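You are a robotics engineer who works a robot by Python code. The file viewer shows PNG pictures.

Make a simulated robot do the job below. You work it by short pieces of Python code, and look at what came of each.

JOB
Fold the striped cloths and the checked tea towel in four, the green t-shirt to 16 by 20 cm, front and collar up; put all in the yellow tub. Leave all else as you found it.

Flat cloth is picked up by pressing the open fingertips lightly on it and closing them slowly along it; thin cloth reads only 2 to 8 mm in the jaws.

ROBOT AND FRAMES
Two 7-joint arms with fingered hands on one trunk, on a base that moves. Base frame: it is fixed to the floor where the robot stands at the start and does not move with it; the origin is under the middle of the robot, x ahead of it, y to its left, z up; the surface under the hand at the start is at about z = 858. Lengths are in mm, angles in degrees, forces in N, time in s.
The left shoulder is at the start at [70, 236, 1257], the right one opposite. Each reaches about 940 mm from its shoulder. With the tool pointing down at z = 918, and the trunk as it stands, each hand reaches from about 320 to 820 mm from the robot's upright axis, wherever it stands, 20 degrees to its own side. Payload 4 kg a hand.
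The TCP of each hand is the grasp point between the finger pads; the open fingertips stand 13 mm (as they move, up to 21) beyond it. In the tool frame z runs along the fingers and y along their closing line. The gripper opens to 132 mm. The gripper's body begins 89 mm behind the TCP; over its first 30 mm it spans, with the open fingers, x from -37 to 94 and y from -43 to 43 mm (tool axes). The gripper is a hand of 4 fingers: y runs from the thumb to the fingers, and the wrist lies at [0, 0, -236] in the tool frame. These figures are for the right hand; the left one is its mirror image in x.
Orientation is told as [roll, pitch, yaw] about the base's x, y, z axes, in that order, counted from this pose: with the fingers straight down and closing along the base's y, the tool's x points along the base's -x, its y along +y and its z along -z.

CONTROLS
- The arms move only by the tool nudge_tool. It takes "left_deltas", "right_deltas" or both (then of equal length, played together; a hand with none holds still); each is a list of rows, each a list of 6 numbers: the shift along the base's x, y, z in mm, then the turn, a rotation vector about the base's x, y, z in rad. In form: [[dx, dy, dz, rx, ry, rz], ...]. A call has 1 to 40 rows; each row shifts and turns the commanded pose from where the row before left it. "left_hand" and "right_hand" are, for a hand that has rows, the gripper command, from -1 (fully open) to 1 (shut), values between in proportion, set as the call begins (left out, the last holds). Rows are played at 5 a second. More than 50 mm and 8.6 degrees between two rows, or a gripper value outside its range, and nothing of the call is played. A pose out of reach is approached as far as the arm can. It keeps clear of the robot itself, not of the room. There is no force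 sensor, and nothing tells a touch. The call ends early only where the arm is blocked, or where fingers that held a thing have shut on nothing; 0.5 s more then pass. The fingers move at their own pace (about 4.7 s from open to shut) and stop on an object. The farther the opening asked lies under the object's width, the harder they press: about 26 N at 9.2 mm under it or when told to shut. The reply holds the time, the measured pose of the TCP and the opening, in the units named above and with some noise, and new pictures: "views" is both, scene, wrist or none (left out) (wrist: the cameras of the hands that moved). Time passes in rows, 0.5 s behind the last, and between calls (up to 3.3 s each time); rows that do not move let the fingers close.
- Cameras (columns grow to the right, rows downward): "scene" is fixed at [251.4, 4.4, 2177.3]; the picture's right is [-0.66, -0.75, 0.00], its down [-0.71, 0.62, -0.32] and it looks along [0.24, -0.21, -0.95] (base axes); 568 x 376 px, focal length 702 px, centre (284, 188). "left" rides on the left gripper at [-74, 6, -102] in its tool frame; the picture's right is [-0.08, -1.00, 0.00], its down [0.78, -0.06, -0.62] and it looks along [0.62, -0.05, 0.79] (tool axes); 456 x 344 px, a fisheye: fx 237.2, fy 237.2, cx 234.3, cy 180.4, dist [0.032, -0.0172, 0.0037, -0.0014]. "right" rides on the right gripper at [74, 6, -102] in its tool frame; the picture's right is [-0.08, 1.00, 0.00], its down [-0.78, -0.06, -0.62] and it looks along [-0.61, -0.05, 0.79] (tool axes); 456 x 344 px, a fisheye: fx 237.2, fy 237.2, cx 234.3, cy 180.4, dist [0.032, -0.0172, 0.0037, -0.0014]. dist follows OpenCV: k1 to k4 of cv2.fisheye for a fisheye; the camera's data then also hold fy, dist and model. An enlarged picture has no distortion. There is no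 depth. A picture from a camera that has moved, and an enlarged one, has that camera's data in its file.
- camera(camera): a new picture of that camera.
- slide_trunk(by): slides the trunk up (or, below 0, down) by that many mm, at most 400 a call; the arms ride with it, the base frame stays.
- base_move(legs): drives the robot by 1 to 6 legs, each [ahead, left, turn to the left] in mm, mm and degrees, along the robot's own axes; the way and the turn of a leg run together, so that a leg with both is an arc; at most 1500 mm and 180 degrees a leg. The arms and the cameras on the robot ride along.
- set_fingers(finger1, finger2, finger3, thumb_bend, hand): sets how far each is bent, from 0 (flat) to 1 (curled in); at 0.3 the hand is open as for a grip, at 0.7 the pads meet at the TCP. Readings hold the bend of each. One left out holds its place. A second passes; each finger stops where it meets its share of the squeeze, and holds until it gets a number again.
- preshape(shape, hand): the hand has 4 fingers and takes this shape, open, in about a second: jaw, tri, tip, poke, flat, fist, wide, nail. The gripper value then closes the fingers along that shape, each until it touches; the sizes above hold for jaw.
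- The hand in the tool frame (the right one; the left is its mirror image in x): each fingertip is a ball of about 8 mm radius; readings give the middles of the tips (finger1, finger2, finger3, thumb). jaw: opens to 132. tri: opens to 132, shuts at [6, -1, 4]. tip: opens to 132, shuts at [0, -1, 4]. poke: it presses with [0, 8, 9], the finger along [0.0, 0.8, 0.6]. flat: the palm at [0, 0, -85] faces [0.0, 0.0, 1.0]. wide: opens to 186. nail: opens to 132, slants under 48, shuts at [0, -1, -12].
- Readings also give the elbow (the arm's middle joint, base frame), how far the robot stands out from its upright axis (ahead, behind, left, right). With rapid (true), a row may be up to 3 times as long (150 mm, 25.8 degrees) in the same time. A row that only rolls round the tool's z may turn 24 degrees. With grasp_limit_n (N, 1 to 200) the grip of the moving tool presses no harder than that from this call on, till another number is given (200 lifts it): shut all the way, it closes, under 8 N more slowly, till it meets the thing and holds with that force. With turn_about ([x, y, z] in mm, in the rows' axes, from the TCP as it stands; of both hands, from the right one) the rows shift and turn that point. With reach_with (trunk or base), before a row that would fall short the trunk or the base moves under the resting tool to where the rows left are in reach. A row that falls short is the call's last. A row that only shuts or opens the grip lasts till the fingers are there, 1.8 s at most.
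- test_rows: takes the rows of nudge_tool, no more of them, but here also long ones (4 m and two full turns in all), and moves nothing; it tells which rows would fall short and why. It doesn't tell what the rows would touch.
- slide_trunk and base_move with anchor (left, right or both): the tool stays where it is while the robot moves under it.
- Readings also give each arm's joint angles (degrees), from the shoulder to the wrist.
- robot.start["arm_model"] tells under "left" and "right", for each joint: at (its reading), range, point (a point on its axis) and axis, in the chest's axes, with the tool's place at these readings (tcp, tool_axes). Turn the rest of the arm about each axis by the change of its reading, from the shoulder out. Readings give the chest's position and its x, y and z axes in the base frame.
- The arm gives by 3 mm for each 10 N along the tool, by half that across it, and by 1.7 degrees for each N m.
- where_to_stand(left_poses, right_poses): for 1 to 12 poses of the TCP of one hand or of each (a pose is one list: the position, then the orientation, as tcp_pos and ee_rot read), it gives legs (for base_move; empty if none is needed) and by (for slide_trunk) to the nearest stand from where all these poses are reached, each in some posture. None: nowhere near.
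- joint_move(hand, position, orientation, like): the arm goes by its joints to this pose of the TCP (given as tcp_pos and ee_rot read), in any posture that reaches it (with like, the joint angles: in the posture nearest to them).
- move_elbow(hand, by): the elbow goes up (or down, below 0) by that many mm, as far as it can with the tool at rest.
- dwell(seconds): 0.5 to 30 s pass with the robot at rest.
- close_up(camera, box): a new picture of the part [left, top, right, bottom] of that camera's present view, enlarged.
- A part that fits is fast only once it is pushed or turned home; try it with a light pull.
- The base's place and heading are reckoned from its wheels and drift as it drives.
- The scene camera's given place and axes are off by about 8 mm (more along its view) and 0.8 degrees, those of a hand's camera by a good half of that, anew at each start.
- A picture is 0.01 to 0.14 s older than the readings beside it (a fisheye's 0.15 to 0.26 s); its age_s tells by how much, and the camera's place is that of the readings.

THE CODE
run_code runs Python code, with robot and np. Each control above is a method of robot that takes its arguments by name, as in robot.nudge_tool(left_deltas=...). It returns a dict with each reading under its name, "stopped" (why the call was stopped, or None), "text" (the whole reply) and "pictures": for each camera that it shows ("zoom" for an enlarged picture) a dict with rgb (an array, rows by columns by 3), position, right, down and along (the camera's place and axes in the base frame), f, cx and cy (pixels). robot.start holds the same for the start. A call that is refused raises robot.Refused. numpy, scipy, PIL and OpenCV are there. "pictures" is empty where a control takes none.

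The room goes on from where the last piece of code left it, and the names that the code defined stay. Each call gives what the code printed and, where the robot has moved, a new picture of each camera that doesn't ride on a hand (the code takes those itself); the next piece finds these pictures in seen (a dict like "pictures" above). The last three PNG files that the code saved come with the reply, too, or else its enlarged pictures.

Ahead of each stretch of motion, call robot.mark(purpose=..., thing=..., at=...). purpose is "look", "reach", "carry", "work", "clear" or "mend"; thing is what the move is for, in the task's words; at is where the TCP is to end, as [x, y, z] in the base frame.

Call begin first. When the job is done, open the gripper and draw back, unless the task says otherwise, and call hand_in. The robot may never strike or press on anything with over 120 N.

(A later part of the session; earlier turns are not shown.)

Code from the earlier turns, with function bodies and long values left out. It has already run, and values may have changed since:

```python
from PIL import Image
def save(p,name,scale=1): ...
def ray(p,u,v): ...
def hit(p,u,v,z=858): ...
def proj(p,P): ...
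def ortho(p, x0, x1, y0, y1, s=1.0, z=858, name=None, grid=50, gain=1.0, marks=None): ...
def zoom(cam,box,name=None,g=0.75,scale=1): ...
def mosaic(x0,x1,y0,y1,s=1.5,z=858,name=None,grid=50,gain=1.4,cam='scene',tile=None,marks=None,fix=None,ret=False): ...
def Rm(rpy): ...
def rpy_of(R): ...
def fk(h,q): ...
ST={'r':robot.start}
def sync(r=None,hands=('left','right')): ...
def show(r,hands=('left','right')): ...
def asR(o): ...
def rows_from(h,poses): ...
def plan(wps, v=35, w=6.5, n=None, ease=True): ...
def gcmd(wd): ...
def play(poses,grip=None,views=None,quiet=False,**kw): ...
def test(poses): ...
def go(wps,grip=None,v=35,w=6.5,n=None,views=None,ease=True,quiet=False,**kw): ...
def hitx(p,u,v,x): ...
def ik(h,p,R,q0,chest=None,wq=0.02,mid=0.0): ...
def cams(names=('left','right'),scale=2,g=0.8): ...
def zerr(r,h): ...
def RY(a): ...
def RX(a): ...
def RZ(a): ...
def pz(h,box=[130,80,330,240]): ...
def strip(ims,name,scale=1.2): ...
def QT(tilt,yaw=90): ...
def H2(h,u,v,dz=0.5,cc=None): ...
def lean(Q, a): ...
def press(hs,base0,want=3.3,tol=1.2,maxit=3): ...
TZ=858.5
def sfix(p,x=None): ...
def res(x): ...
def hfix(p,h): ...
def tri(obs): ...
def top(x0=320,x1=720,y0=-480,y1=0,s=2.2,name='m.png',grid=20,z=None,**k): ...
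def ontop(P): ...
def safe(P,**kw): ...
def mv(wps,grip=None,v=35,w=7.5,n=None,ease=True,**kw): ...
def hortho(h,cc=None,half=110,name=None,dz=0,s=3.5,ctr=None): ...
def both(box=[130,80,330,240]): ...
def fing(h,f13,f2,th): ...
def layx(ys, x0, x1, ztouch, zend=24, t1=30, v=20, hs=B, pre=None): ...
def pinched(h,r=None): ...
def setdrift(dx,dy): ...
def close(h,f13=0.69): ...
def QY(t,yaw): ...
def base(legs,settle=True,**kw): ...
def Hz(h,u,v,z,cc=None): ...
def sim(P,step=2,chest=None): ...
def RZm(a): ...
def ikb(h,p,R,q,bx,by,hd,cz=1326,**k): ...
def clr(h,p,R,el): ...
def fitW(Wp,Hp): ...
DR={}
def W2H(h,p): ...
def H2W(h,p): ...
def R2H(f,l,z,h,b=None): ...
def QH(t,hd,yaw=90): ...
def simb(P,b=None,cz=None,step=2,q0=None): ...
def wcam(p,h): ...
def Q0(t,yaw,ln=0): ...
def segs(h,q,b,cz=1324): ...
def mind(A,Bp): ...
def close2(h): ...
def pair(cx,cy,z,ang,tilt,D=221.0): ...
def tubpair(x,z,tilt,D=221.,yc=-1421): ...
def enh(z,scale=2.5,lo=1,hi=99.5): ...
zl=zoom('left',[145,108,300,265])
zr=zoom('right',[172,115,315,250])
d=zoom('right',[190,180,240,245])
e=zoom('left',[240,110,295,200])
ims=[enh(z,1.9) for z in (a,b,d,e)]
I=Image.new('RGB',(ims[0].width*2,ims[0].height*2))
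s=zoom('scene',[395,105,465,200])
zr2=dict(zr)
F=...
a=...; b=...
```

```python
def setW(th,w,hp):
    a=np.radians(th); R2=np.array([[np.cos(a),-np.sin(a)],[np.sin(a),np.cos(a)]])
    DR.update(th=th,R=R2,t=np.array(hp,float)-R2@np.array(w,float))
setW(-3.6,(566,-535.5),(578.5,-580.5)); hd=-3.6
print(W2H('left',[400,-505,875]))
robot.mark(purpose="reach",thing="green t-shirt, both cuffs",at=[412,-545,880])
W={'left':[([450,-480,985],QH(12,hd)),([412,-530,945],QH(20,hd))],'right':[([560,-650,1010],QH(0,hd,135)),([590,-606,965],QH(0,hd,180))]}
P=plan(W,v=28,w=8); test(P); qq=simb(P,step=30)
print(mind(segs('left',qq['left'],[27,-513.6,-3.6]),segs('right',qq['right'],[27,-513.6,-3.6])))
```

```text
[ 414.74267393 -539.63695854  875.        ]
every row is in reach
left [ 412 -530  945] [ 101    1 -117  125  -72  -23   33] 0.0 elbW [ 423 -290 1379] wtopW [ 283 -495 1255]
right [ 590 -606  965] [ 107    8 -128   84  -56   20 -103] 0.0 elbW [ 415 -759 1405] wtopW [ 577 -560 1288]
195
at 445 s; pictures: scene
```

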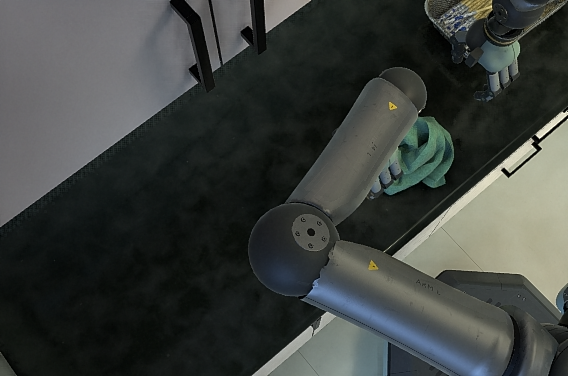

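```python
W['right'][1]=([594,-606,975],QH(0,hd,180))
r=mv(W,grip={'left':44,'right':50},v=28,w=8)
c=cams()
zl=zoom('left',[130,100,330,280]); enh(zl).save('z.png')
zr=zoom('right',[150,70,330,250]); enh(zr).save('z2.png')
```

```text
t 448.8 stopped: None base [27.0, -513.3, -3.6] chest z 1328.9
  left [411.8, -530.2, 945.0] [-19.9, 0.1, 86.3] w 43.7 err [-0.2 -0.2  0. ] elb [ 452. -341. 1396.] q [ 104.   -1. -120.  127.  -70.  -23.   36.]
  right [594.0, -606.1, 975.4] [-0.1, -0.2, 176.2] w 50.4 err [-0.  -0.1  0.4] elb [ 419. -802. 1417.] q [ 108.    8. -126.   85.  -58.   20. -103.]
at 449 s; pictures: scene, c.png, z.png, z2.png
```

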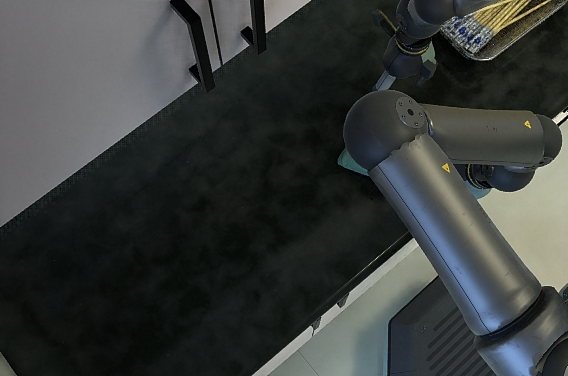

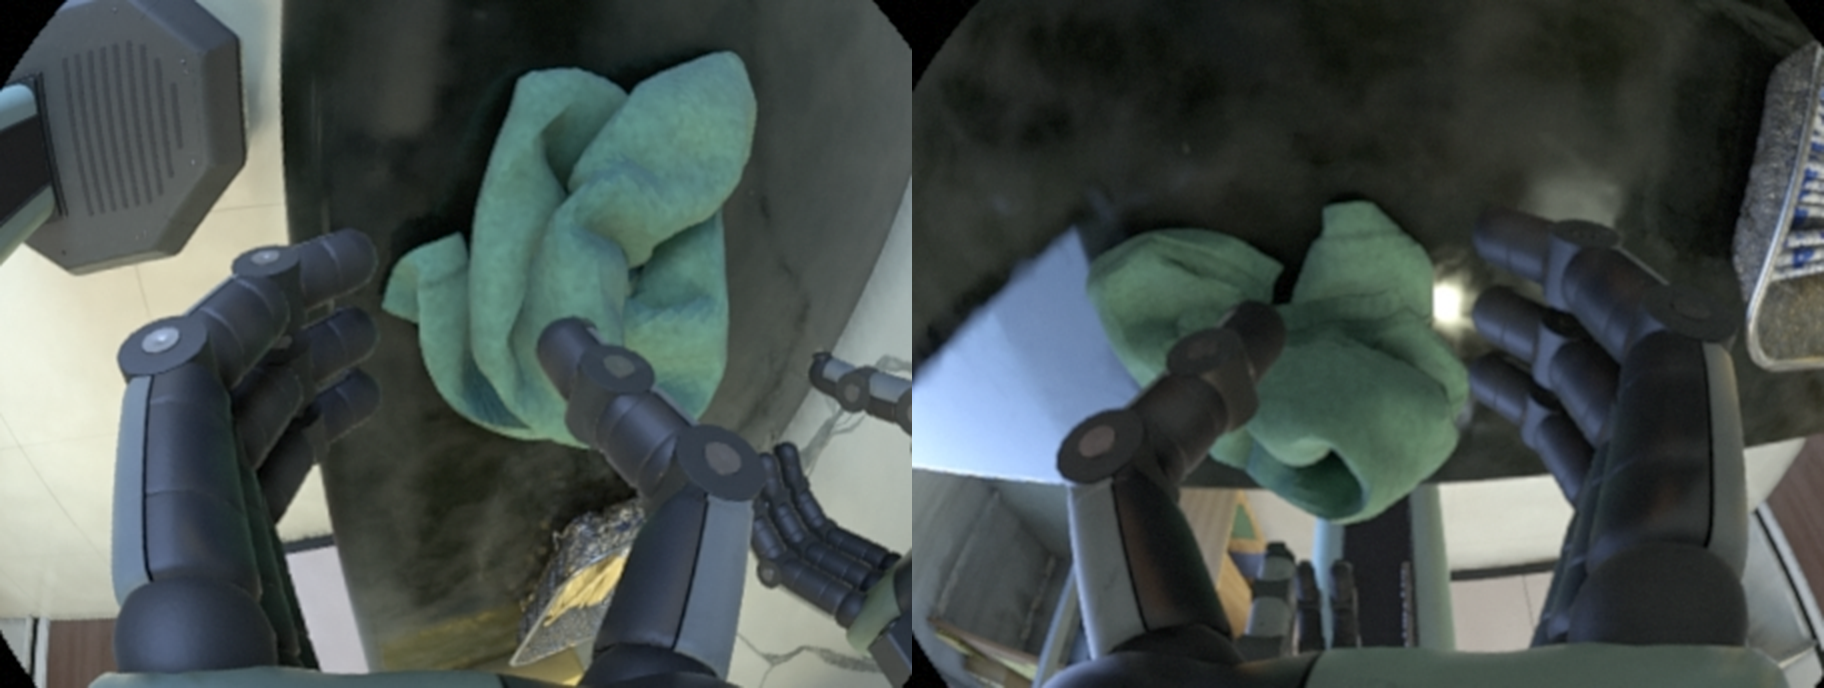

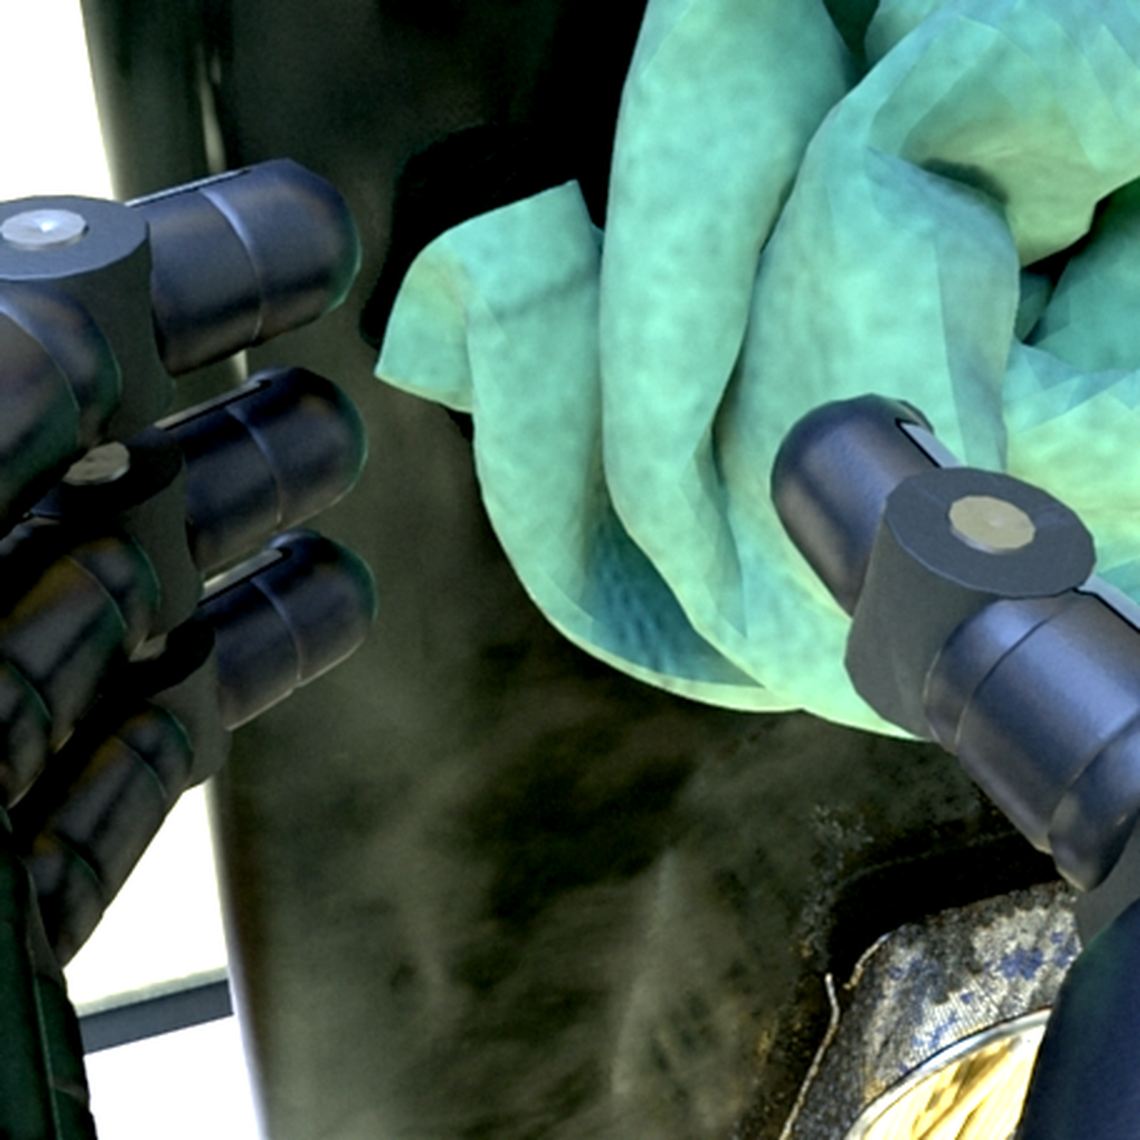

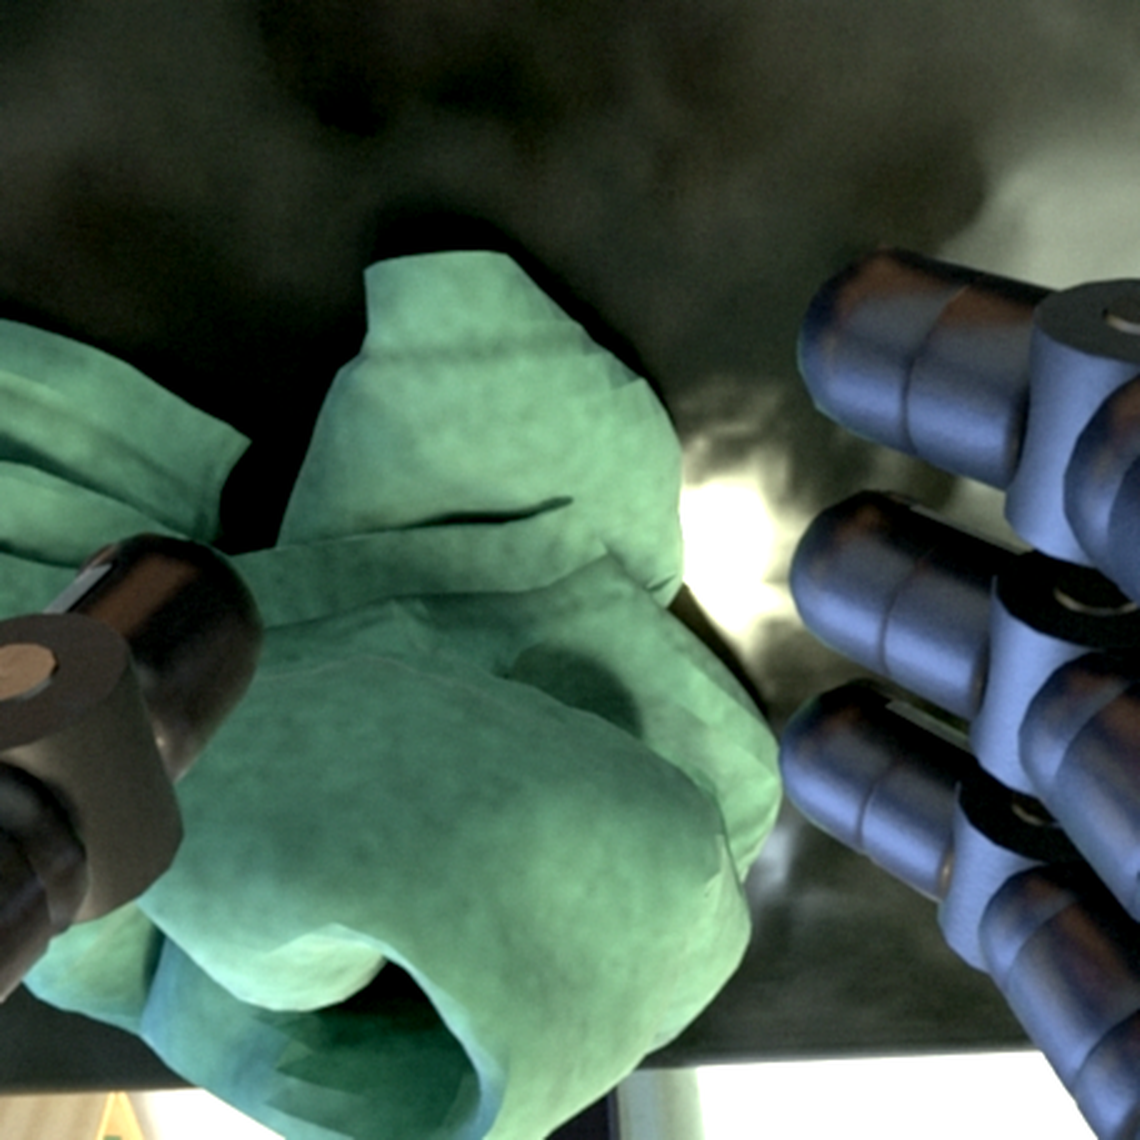

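```python
SC=sfix(robot.camera(camera='scene')['pictures']['scene'])
def tri_sw(zc,h,u,v,wxy):
    o=np.array(SC['position']); d=np.array([wxy[0],wxy[1],TZ])-o; d/=np.linalg.norm(d)
    q=wcam(zc,h); d2=ray(q,u,v); A=np.zeros((3,3)); b=np.zeros(3)
    for oo,dd in ((o,d),(q['position'],d2)):
        M=np.eye(3)-np.outer(dd,dd); A+=M; b+=M@oo
    X=np.linalg.solve(A,b); 
    t=np.dot(X-q['position'],d2); X2=q['position']+t*d2
    return np.round(W2H(h,X2)),round(np.linalg.norm(X-X2)*2,1)
for k,uv,w in [('top corner',(575,181),(421.5,-500)),('knee',(445,235),(397,-508)),('low corner',(375,373),(388,-533))]:
    print(k,tri_sw(zl,'left',uv[0]/2.5,uv[1]/2.5,w),[np.round(hit(zl,uv[0]/2.5,uv[1]/2.5,z)) for z in (860,875,890)])
print('arc',[np.round(hit(zl,605/2.5,300/2.5,z)) for z in (875,890,905)])
for k,uv in [('tipL',(365,270)),('tipR',(508,254)),('stitchL',(362,355)),('stitchR',(590,340)),('baseL',(285,540)),('R',(682,470)),('corner2',(250,442)),('band end',(570,500))]:
    print(k,np.round(hit(zr,uv[0]/2.5,uv[1]/2.5,873)))
```

```text
top corner (array([ 435., -533.,  870.]), np.float64(1.6)) [array([ 438., -538.,  860.]), array([ 433., -531.,  875.]), array([ 428., -524.,  890.])]
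knee (array([ 410., -530.,  888.]), np.float64(1.0)) [array([ 416., -544.,  860.]), array([ 413., -536.,  875.]), array([ 409., -529.,  890.])]
low corner (array([ 401., -563.,  868.]), np.float64(0.4)) [array([ 402., -568.,  860.]), array([ 400., -558.,  875.]), array([ 398., -549.,  890.])]
arc [array([ 438., -552.,  875.]), array([ 433., -543.,  890.]), array([ 427., -534.,  905.])]
tipL [ 598. -581.  873.]
tipR [ 597. -603.  873.]
stitchL [ 584. -577.  873.]
stitchR [ 581. -614.  873.]
baseL [ 552. -556.  873.]
R [ 556. -627.  873.]
corner2 [ 572. -555.  873.]
band end [ 553. -607.  873.]
at 449 s; pictures: none, as the robot has not moved
```

```python
r=mv({'left':[([402,-540,905],None),([403,-541,881],None)],'right':[([587,-597,915],lean(QH(0,hd,182),1.3)),([584,-596,877],None)]},grip={'left':22,'right':44},v=18)
c=cams()
```

```text
t 450.9 stopped: None base [27.1, -513.4, -3.6] chest z 1328.7
  left [402.2, -540.5, 880.6] [-19.9, 0.1, 86.2] w 21.8 err [-0.8  0.5 -0.4] elb [ 454. -365. 1341.] q [  95.   -6. -126.  120.  -67.  -30.   34.]
  right [584.0, -595.7, 878.5] [1.2, 0.1, 178.6] w 43.9 err [0.  0.3 1.5] elb [ 432. -781. 1346.] q [  96.    5. -128.   79.  -55.   12. -106.]
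at 451 s; pictures: scene, c.png
```

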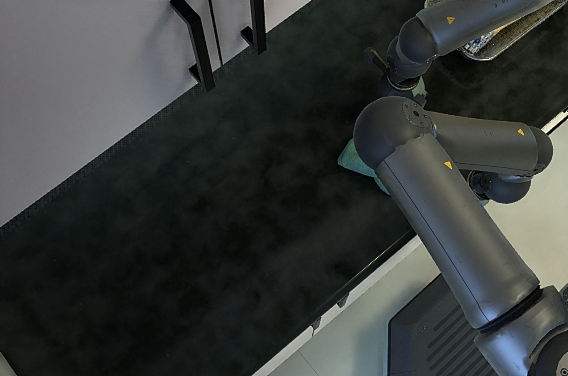

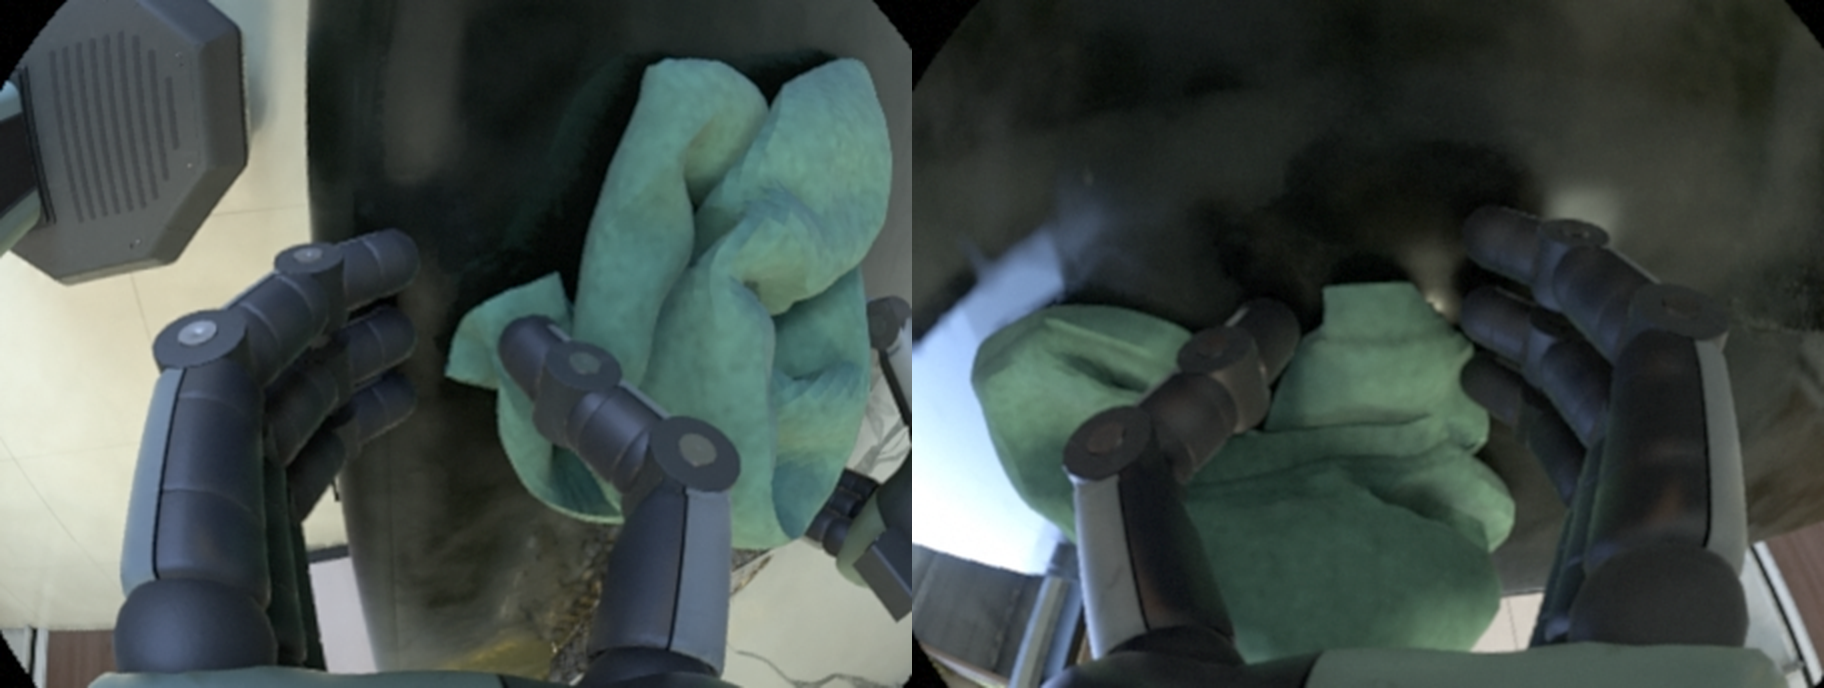

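```python
r=mv({'left':[([407,-541,880],QH(14,hd)),([406,-541,873.5],QH(6,hd))],'right':[([582,-596,877],None),([580,-596,877],None)]},n=3)
c=cams(('left',)); Image.open('c.png').save('c0.png')
fing('left',.69,.74,.73); fing('right',.66,.74,.74)
c=cams()
```

```text
t 452.0 stopped: None base [27.1, -513.4, -3.6] chest z 1330.2
  left [406.1, -540.9, 874.4] [-5.9, 0.3, 86.3] w 21.6 err [0.1 0.1 0.9] elb [ 462. -319. 1342.] q [  95.    2. -123.  113.  -59.  -14.   17.]
  right [579.8, -596.2, 878.2] [1.2, 0.1, 178.6] w 44.3 err [-0.2 -0.2  1.2] elb [ 432. -783. 1348.] q [  96.    5. -128.   80.  -55.   11. -106.]
left 453.2 None [[-22.8, 11.6, 5.6], [-0.1, 8.2, 3.0], [23.4, 6.9, 4.7], [0.5, -5.7, 2.2]] [0.67, 0.71, 0.71, 0.72] zerr 1.0
right 454.4 None [[23.4, 15.3, 5.2], [-0.8, 3.5, 0.3], [-23.0, 15.0, 5.5], [0.0, -20.2, 4.6]] [0.66, 0.73, 0.66, 0.66] zerr 2.9
at 455 s; pictures: scene, c0.png, c.png
```

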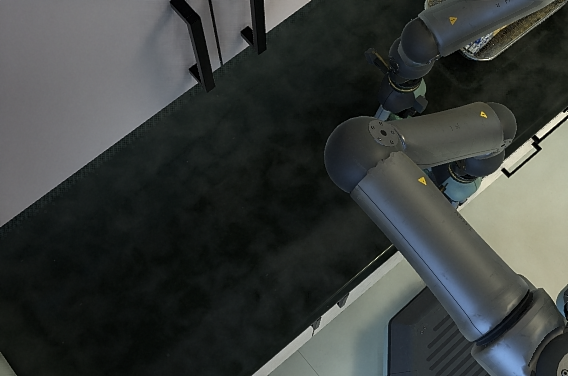

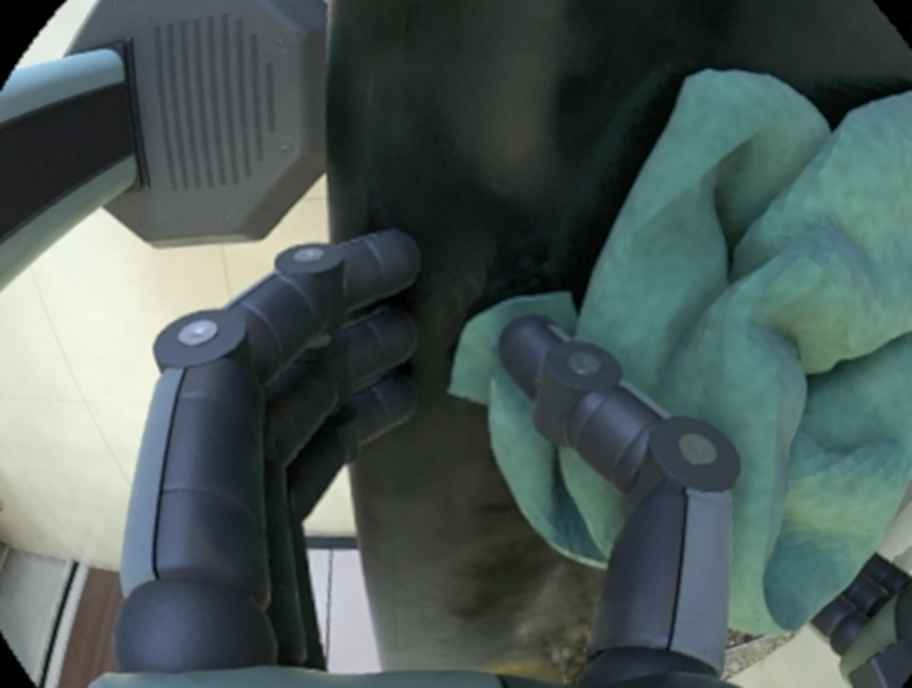

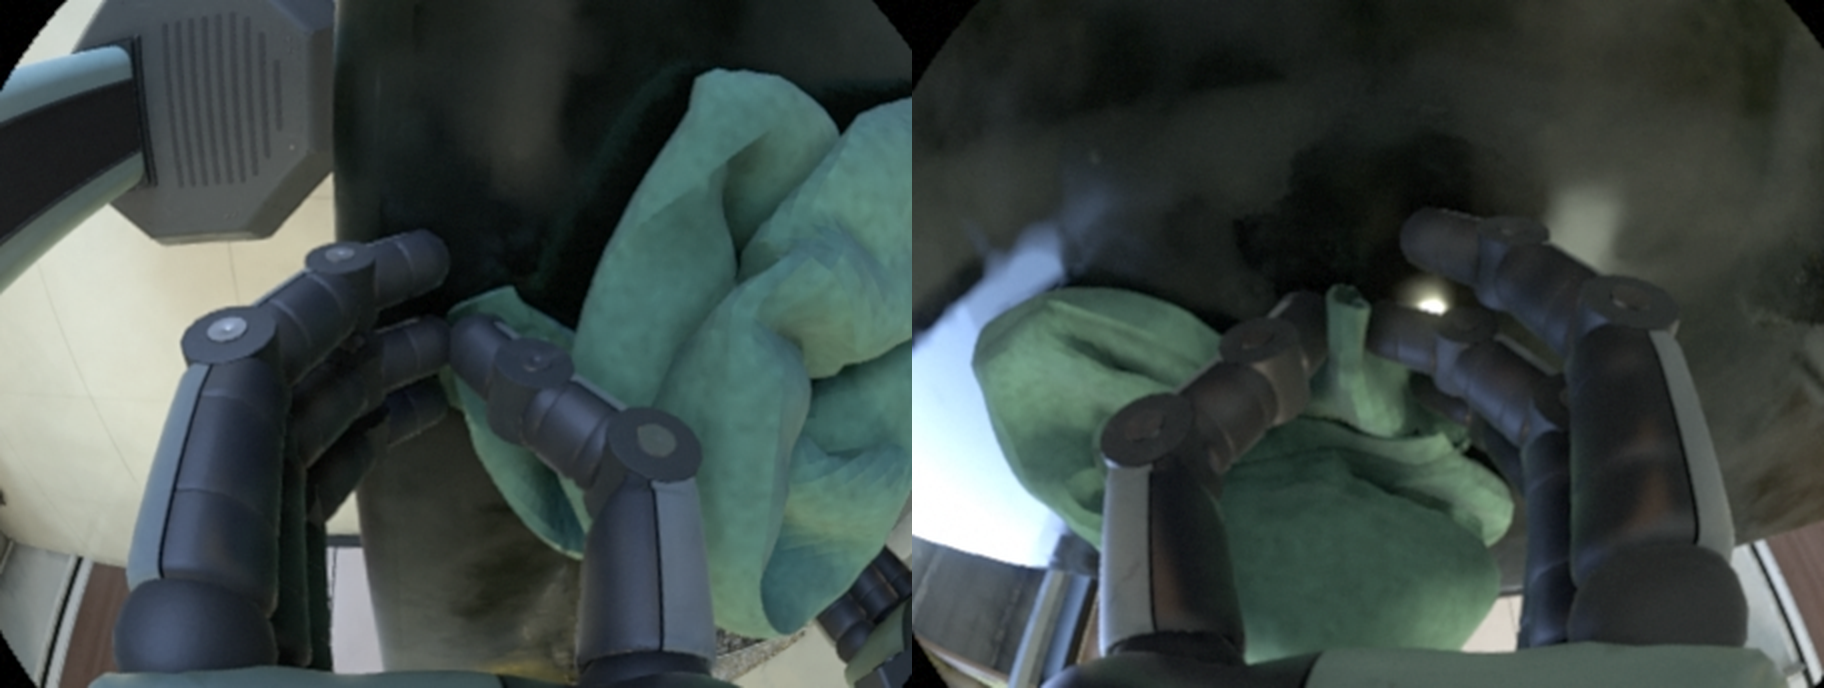

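```python
robot.mark(purpose="work",thing="green t-shirt: pull the heap open",at=[700,-660,930])
r=mv({'left':[([406,-541,870.5],lean(QH(0,hd),4))],'right':[([582,-597,886],None)]},n=2)
r=mv({'right':[([620,-620,915],QH(0,hd,175)),([690,-665,935],QH(5,hd,165))]},v=22)
print(round(pinched('right'),1),zerr(r,'left'))
c=cams()
```

```text
t 455.9 stopped: None base [27.1, -513.4, -3.6] chest z 1330.2
  left [407.4, -541.4, 873.0] [4.0, 0.2, 86.4] w 14.1 err [ 1.4 -0.4  2.5] elb [ 463. -304. 1337.] q [  94.    5. -122.  107.  -58.   -1.    9.]
  right [581.4, -597.2, 885.7] [1.2, 0.0, 178.6] w 25.2 err [-0.6 -0.2 -0.3] elb [ 431. -785. 1353.] q [  97.    5. -127.   80.  -56.   12. -106.]
t 457.9 stopped: None base [27.0, -513.4, -3.6] chest z 1329.5
  right [689.6, -665.2, 935.5] [-1.3, 4.9, 161.3] w 25.0 err [-0.4 -0.2  0.5] elb [ 429. -803. 1356.] q [  97.    8. -125.   62.  -60.   17. -107.]
21.8 2.5
at 458 s; pictures: scene, c.png
```

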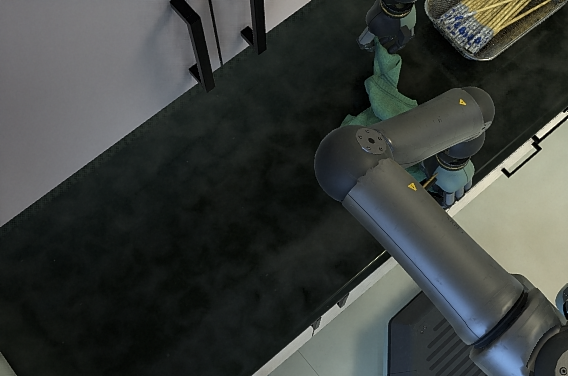

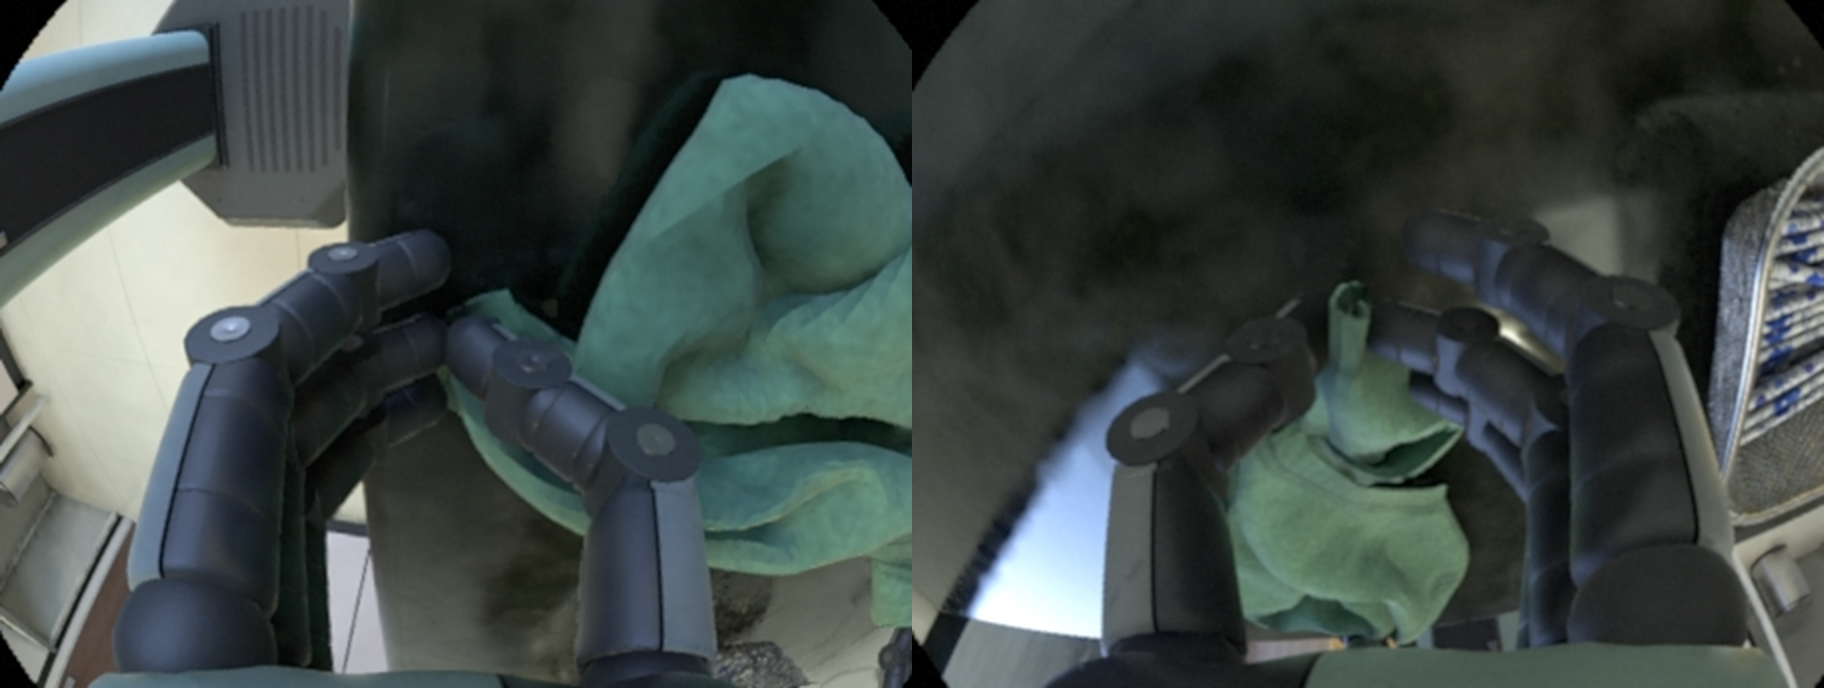

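```python
zr=zoom('right',[140,130,310,330]); enh(zr).save('z.png')
zl=zoom('left',[210,20,456,320]); enh(zl).save('z2.png')
s=zoom('scene',[330,20,450,150]); enh(s,2.2).save('z3.png')
```

```text
at 458 s; pictures: z.png, z2.png, z3.png
```

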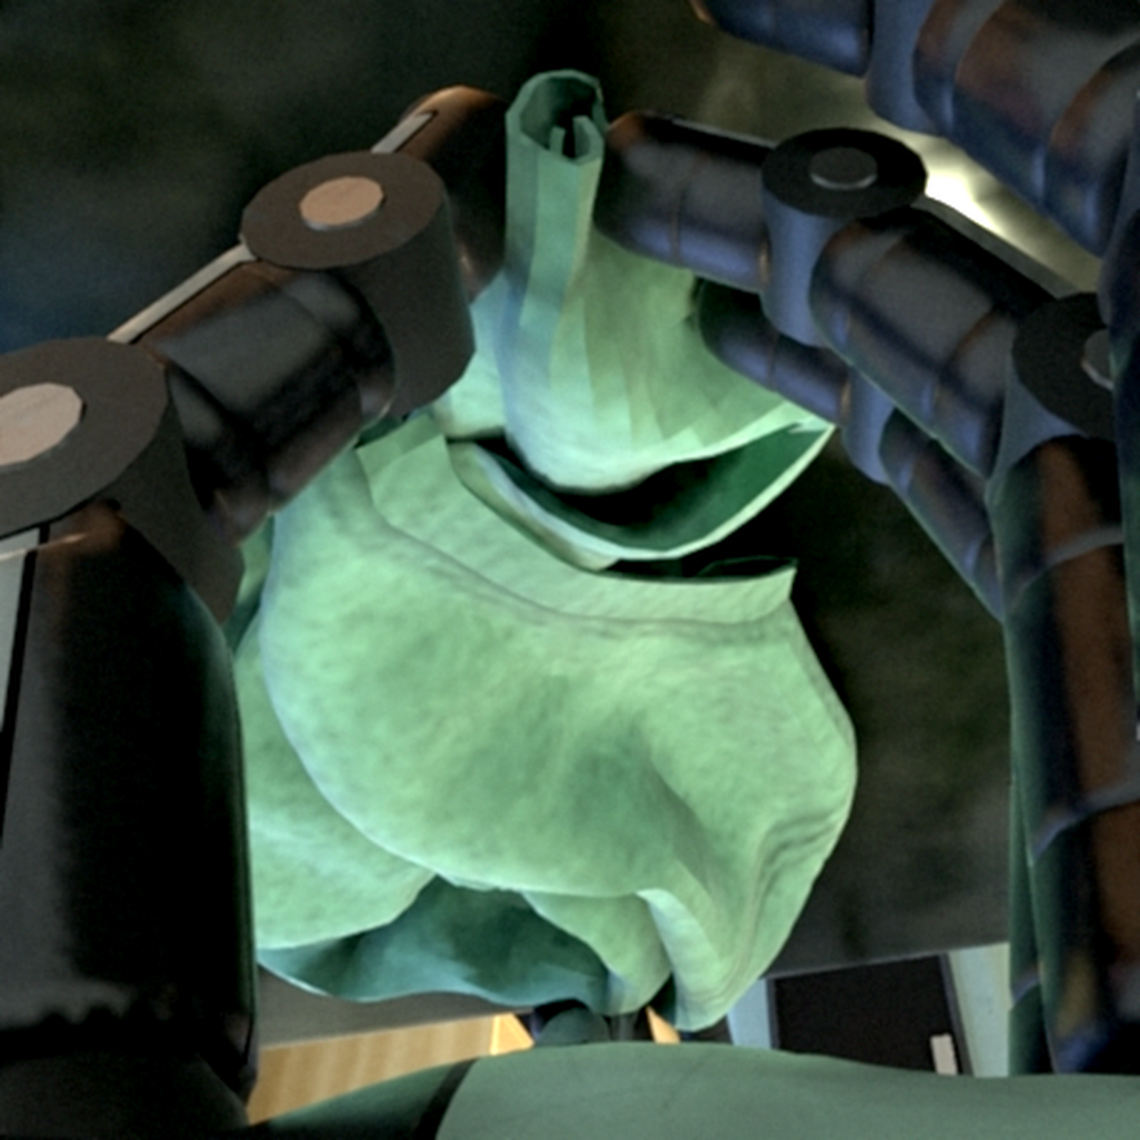

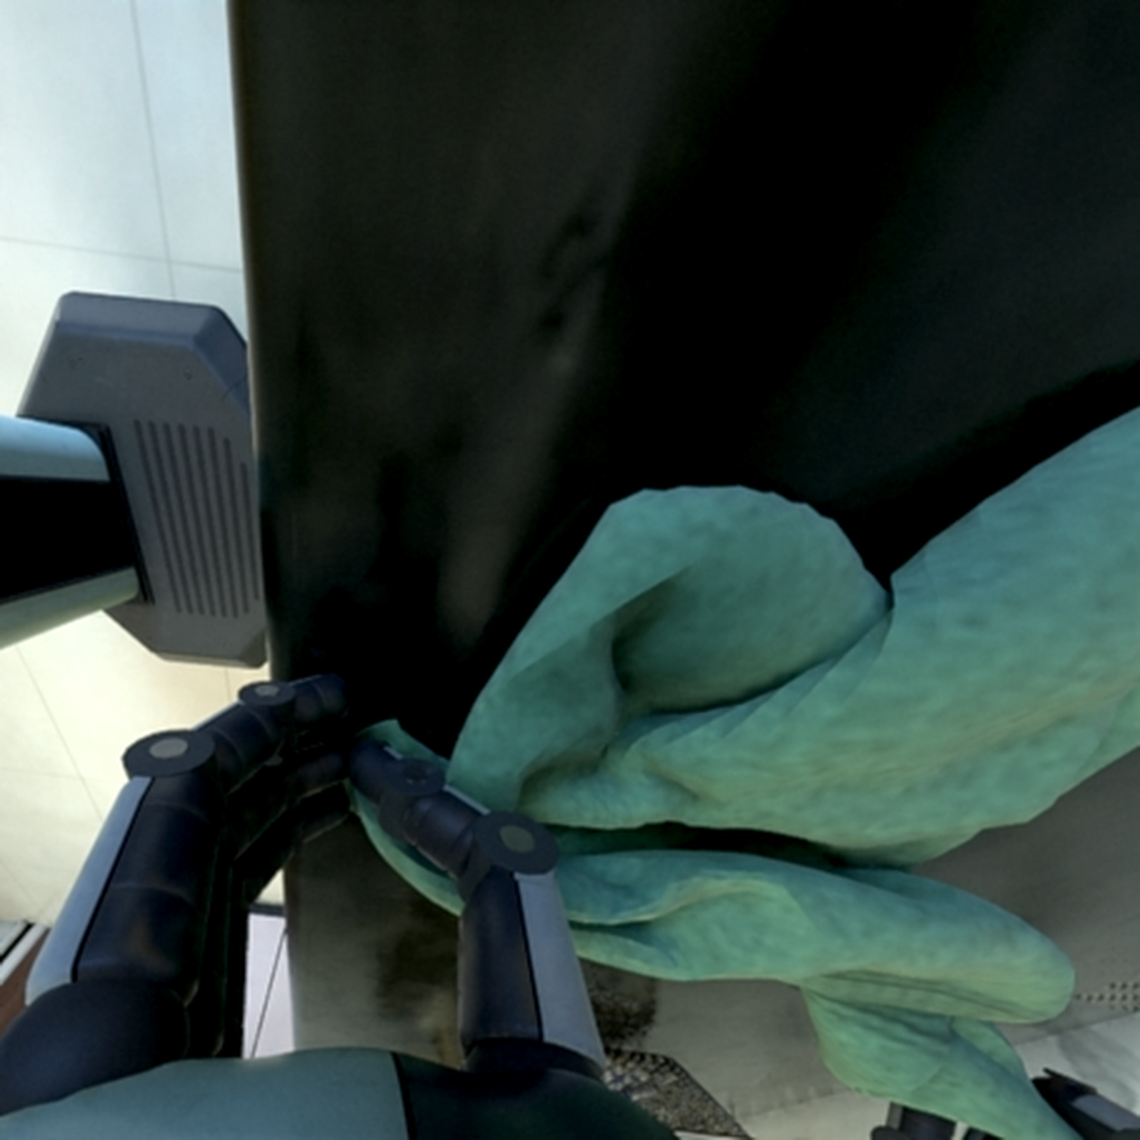

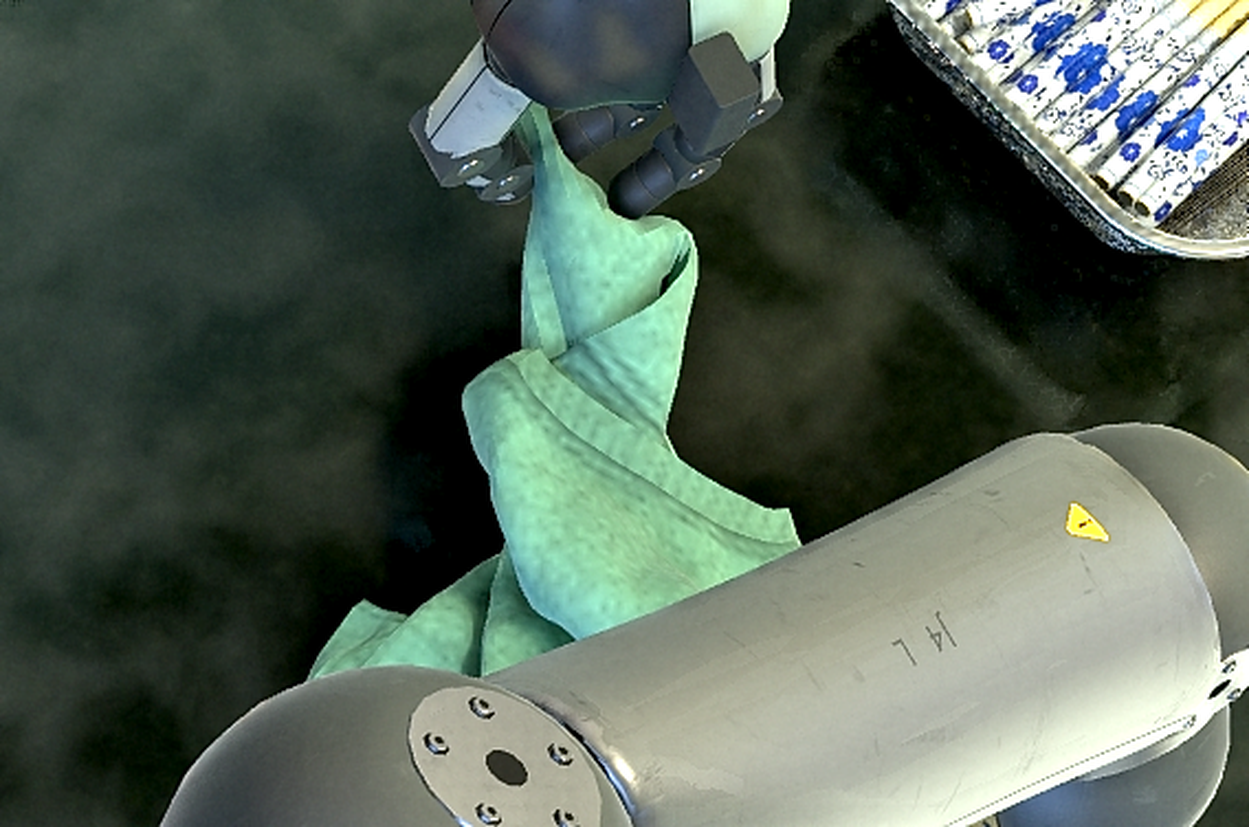

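```python
c=cams()
z=top(340,760,-780,-300,2.4,'m.png',20)
p=robot.camera(camera='scene')['pictures']['scene']
Image.fromarray(p['rgb']).resize((1136,752),Image.LANCZOS).save('s.png')
show(ST['r'])
```

```text
t 457.9 stopped: None base [27.0, -513.4, -3.6] chest z 1329.5
  left [407.3, -541.3, 873.0] [4.0, 0.3, 86.4] w 13.7 err [ 1.3 -0.3  2.5] elb [ 463. -304. 1336.] q [  94.    5. -122.  107.  -58.   -1.   10.]
  right [689.6, -665.2, 935.5] [-1.3, 4.9, 161.3] w 25.0 err [-0.4 -0.2  0.5] elb [ 429. -803. 1356.] q [  97.    8. -125.   62.  -60.   17. -107.]
at 458 s; pictures: c.png, m.png, s.png
```

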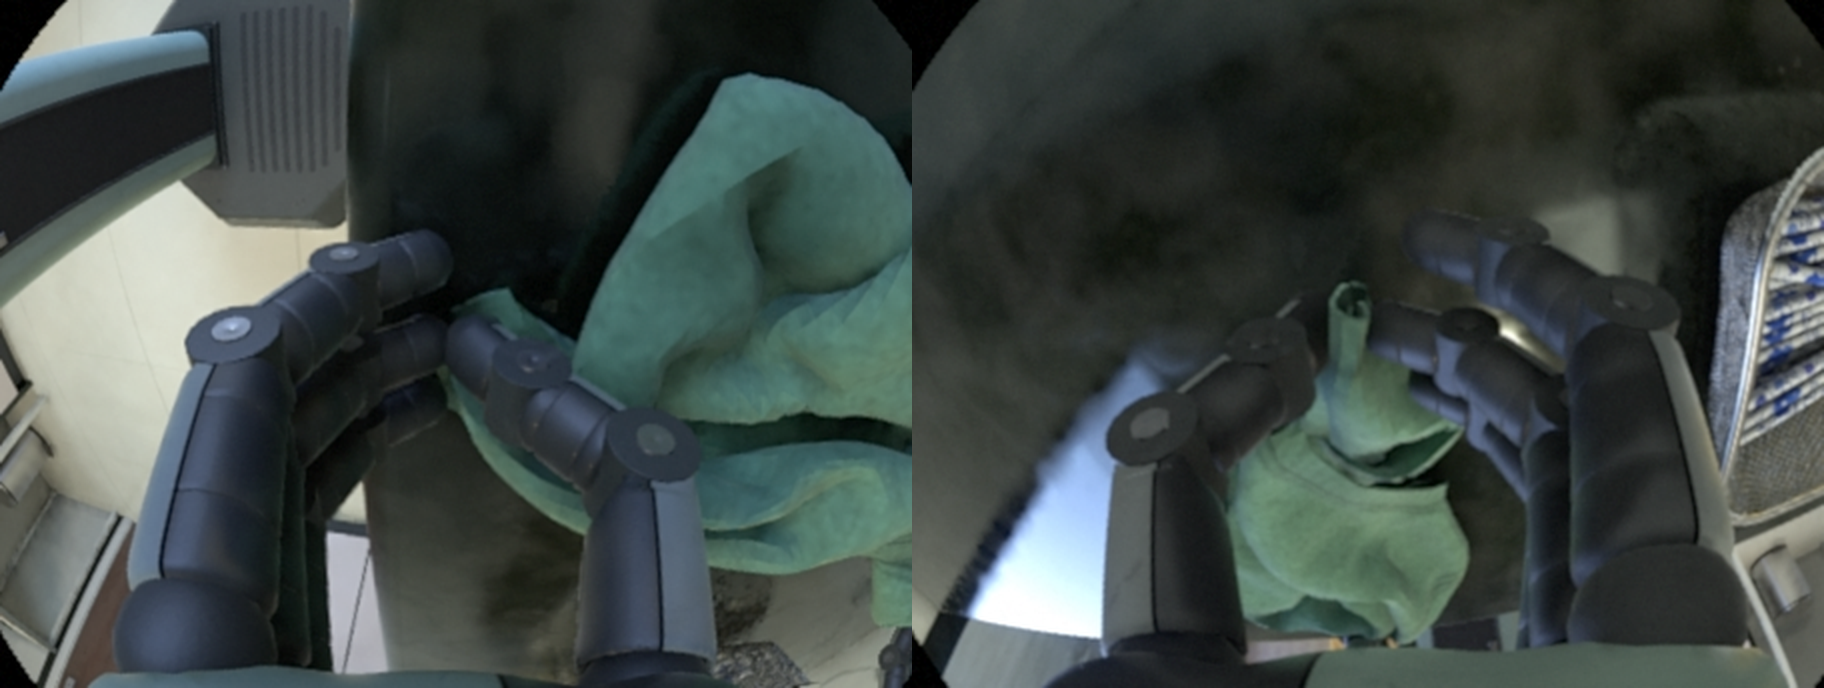

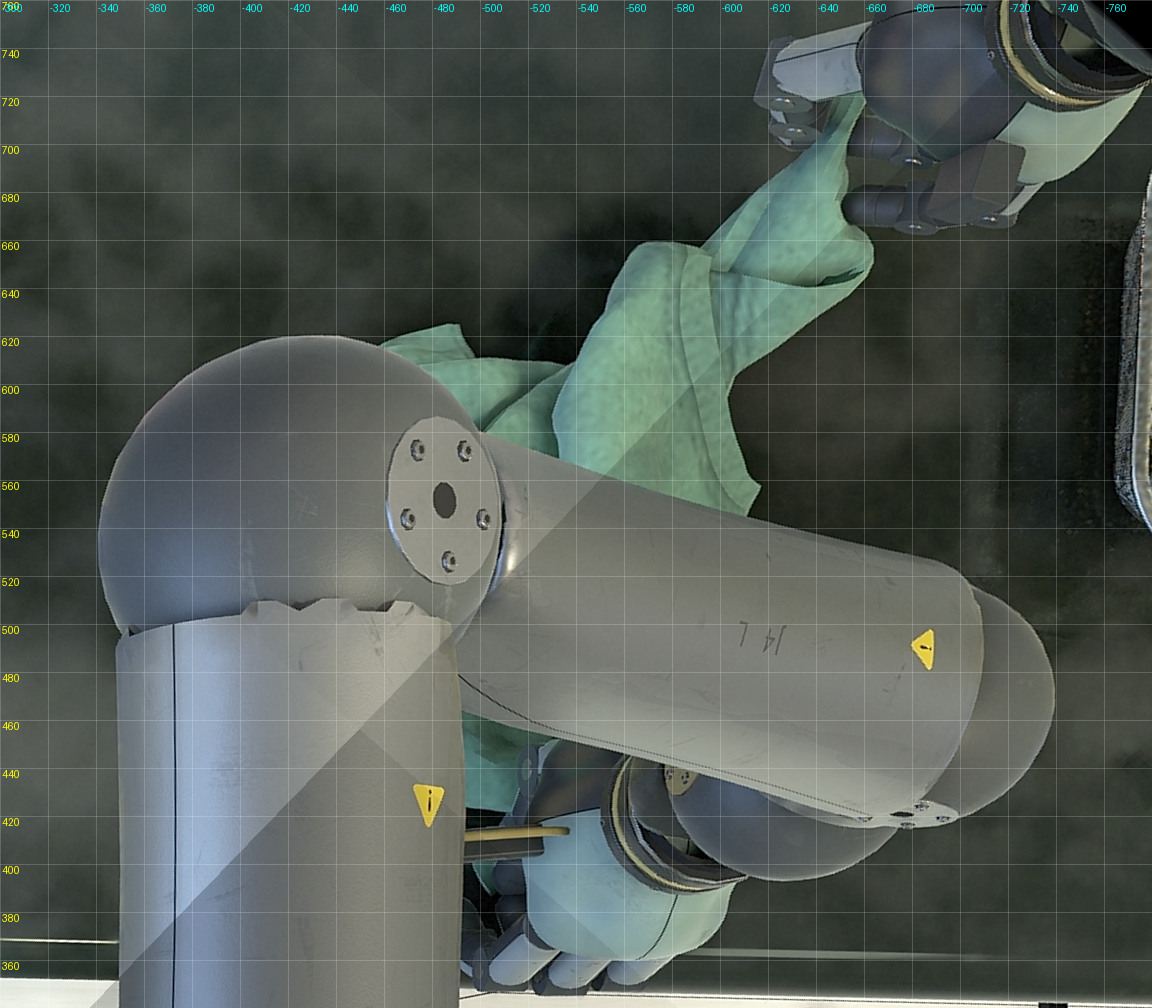

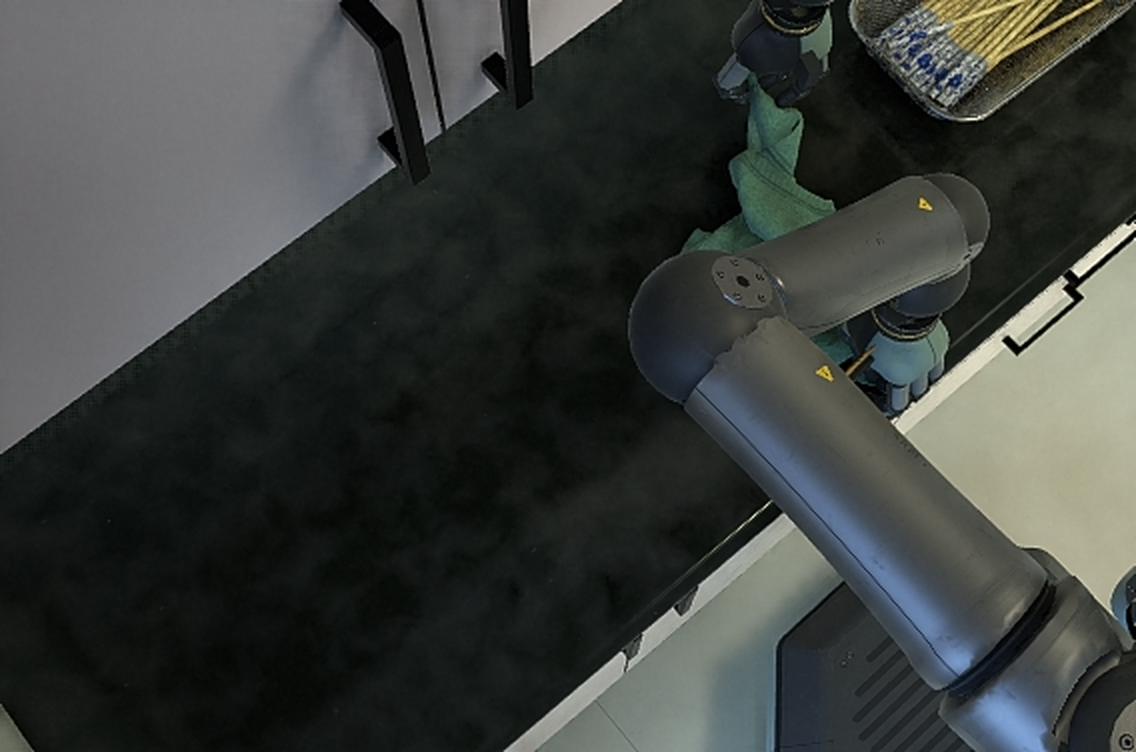

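```python
z1=zoom('left',[190,110,330,250]); enh(z1,2.2).save('z1.png')
z2=zoom('left',[240,20,456,330]); enh(z2,2.5).save('z2.png')
z3=zoom('right',[140,130,300,330]); enh(z3,2.5).save('z3.png')
print(z1['rgb'].shape,z2['rgb'].shape,z3['rgb'].shape)
print(ST['r']['left_fingertips'],ST['r']['left_bend'])
for uv in [(452,310),(508,290),(515,315),(575,345),(440,370),(480,455),(585,535),(730,75),(580,340)]:
    print(uv,H2('left',*uv,dz=2))
```

```text
(456, 456, 3) (456, 456, 3) (456, 456, 3)
[[-23.0, 10.9, 5.7], [0.6, 9.5, 3.5], [23.0, 9.0, 4.8], [-0.3, -5.1, 0.7]] [0.68, 0.7, 0.69, 0.72]
(452, 310) [ 401.5 -538.   860.5]
(508, 290) [ 416.9 -530.7  860.5]
(515, 315) [ 419.3 -538.6  860.5]
(575, 345) [ 437.8 -547.9  860.5]
(440, 370) [ 397.6 -560.1  860.5]
(480, 455) [ 411.2 -599.2  860.5]
(585, 535) [ 460.3 -652.   860.5]
(730, 75) [ 466.4 -467.2  860.5]
(580, 340) [ 439.1 -546.   860.5]
at 458 s; pictures: z1.png, z2.png, z3.png
```

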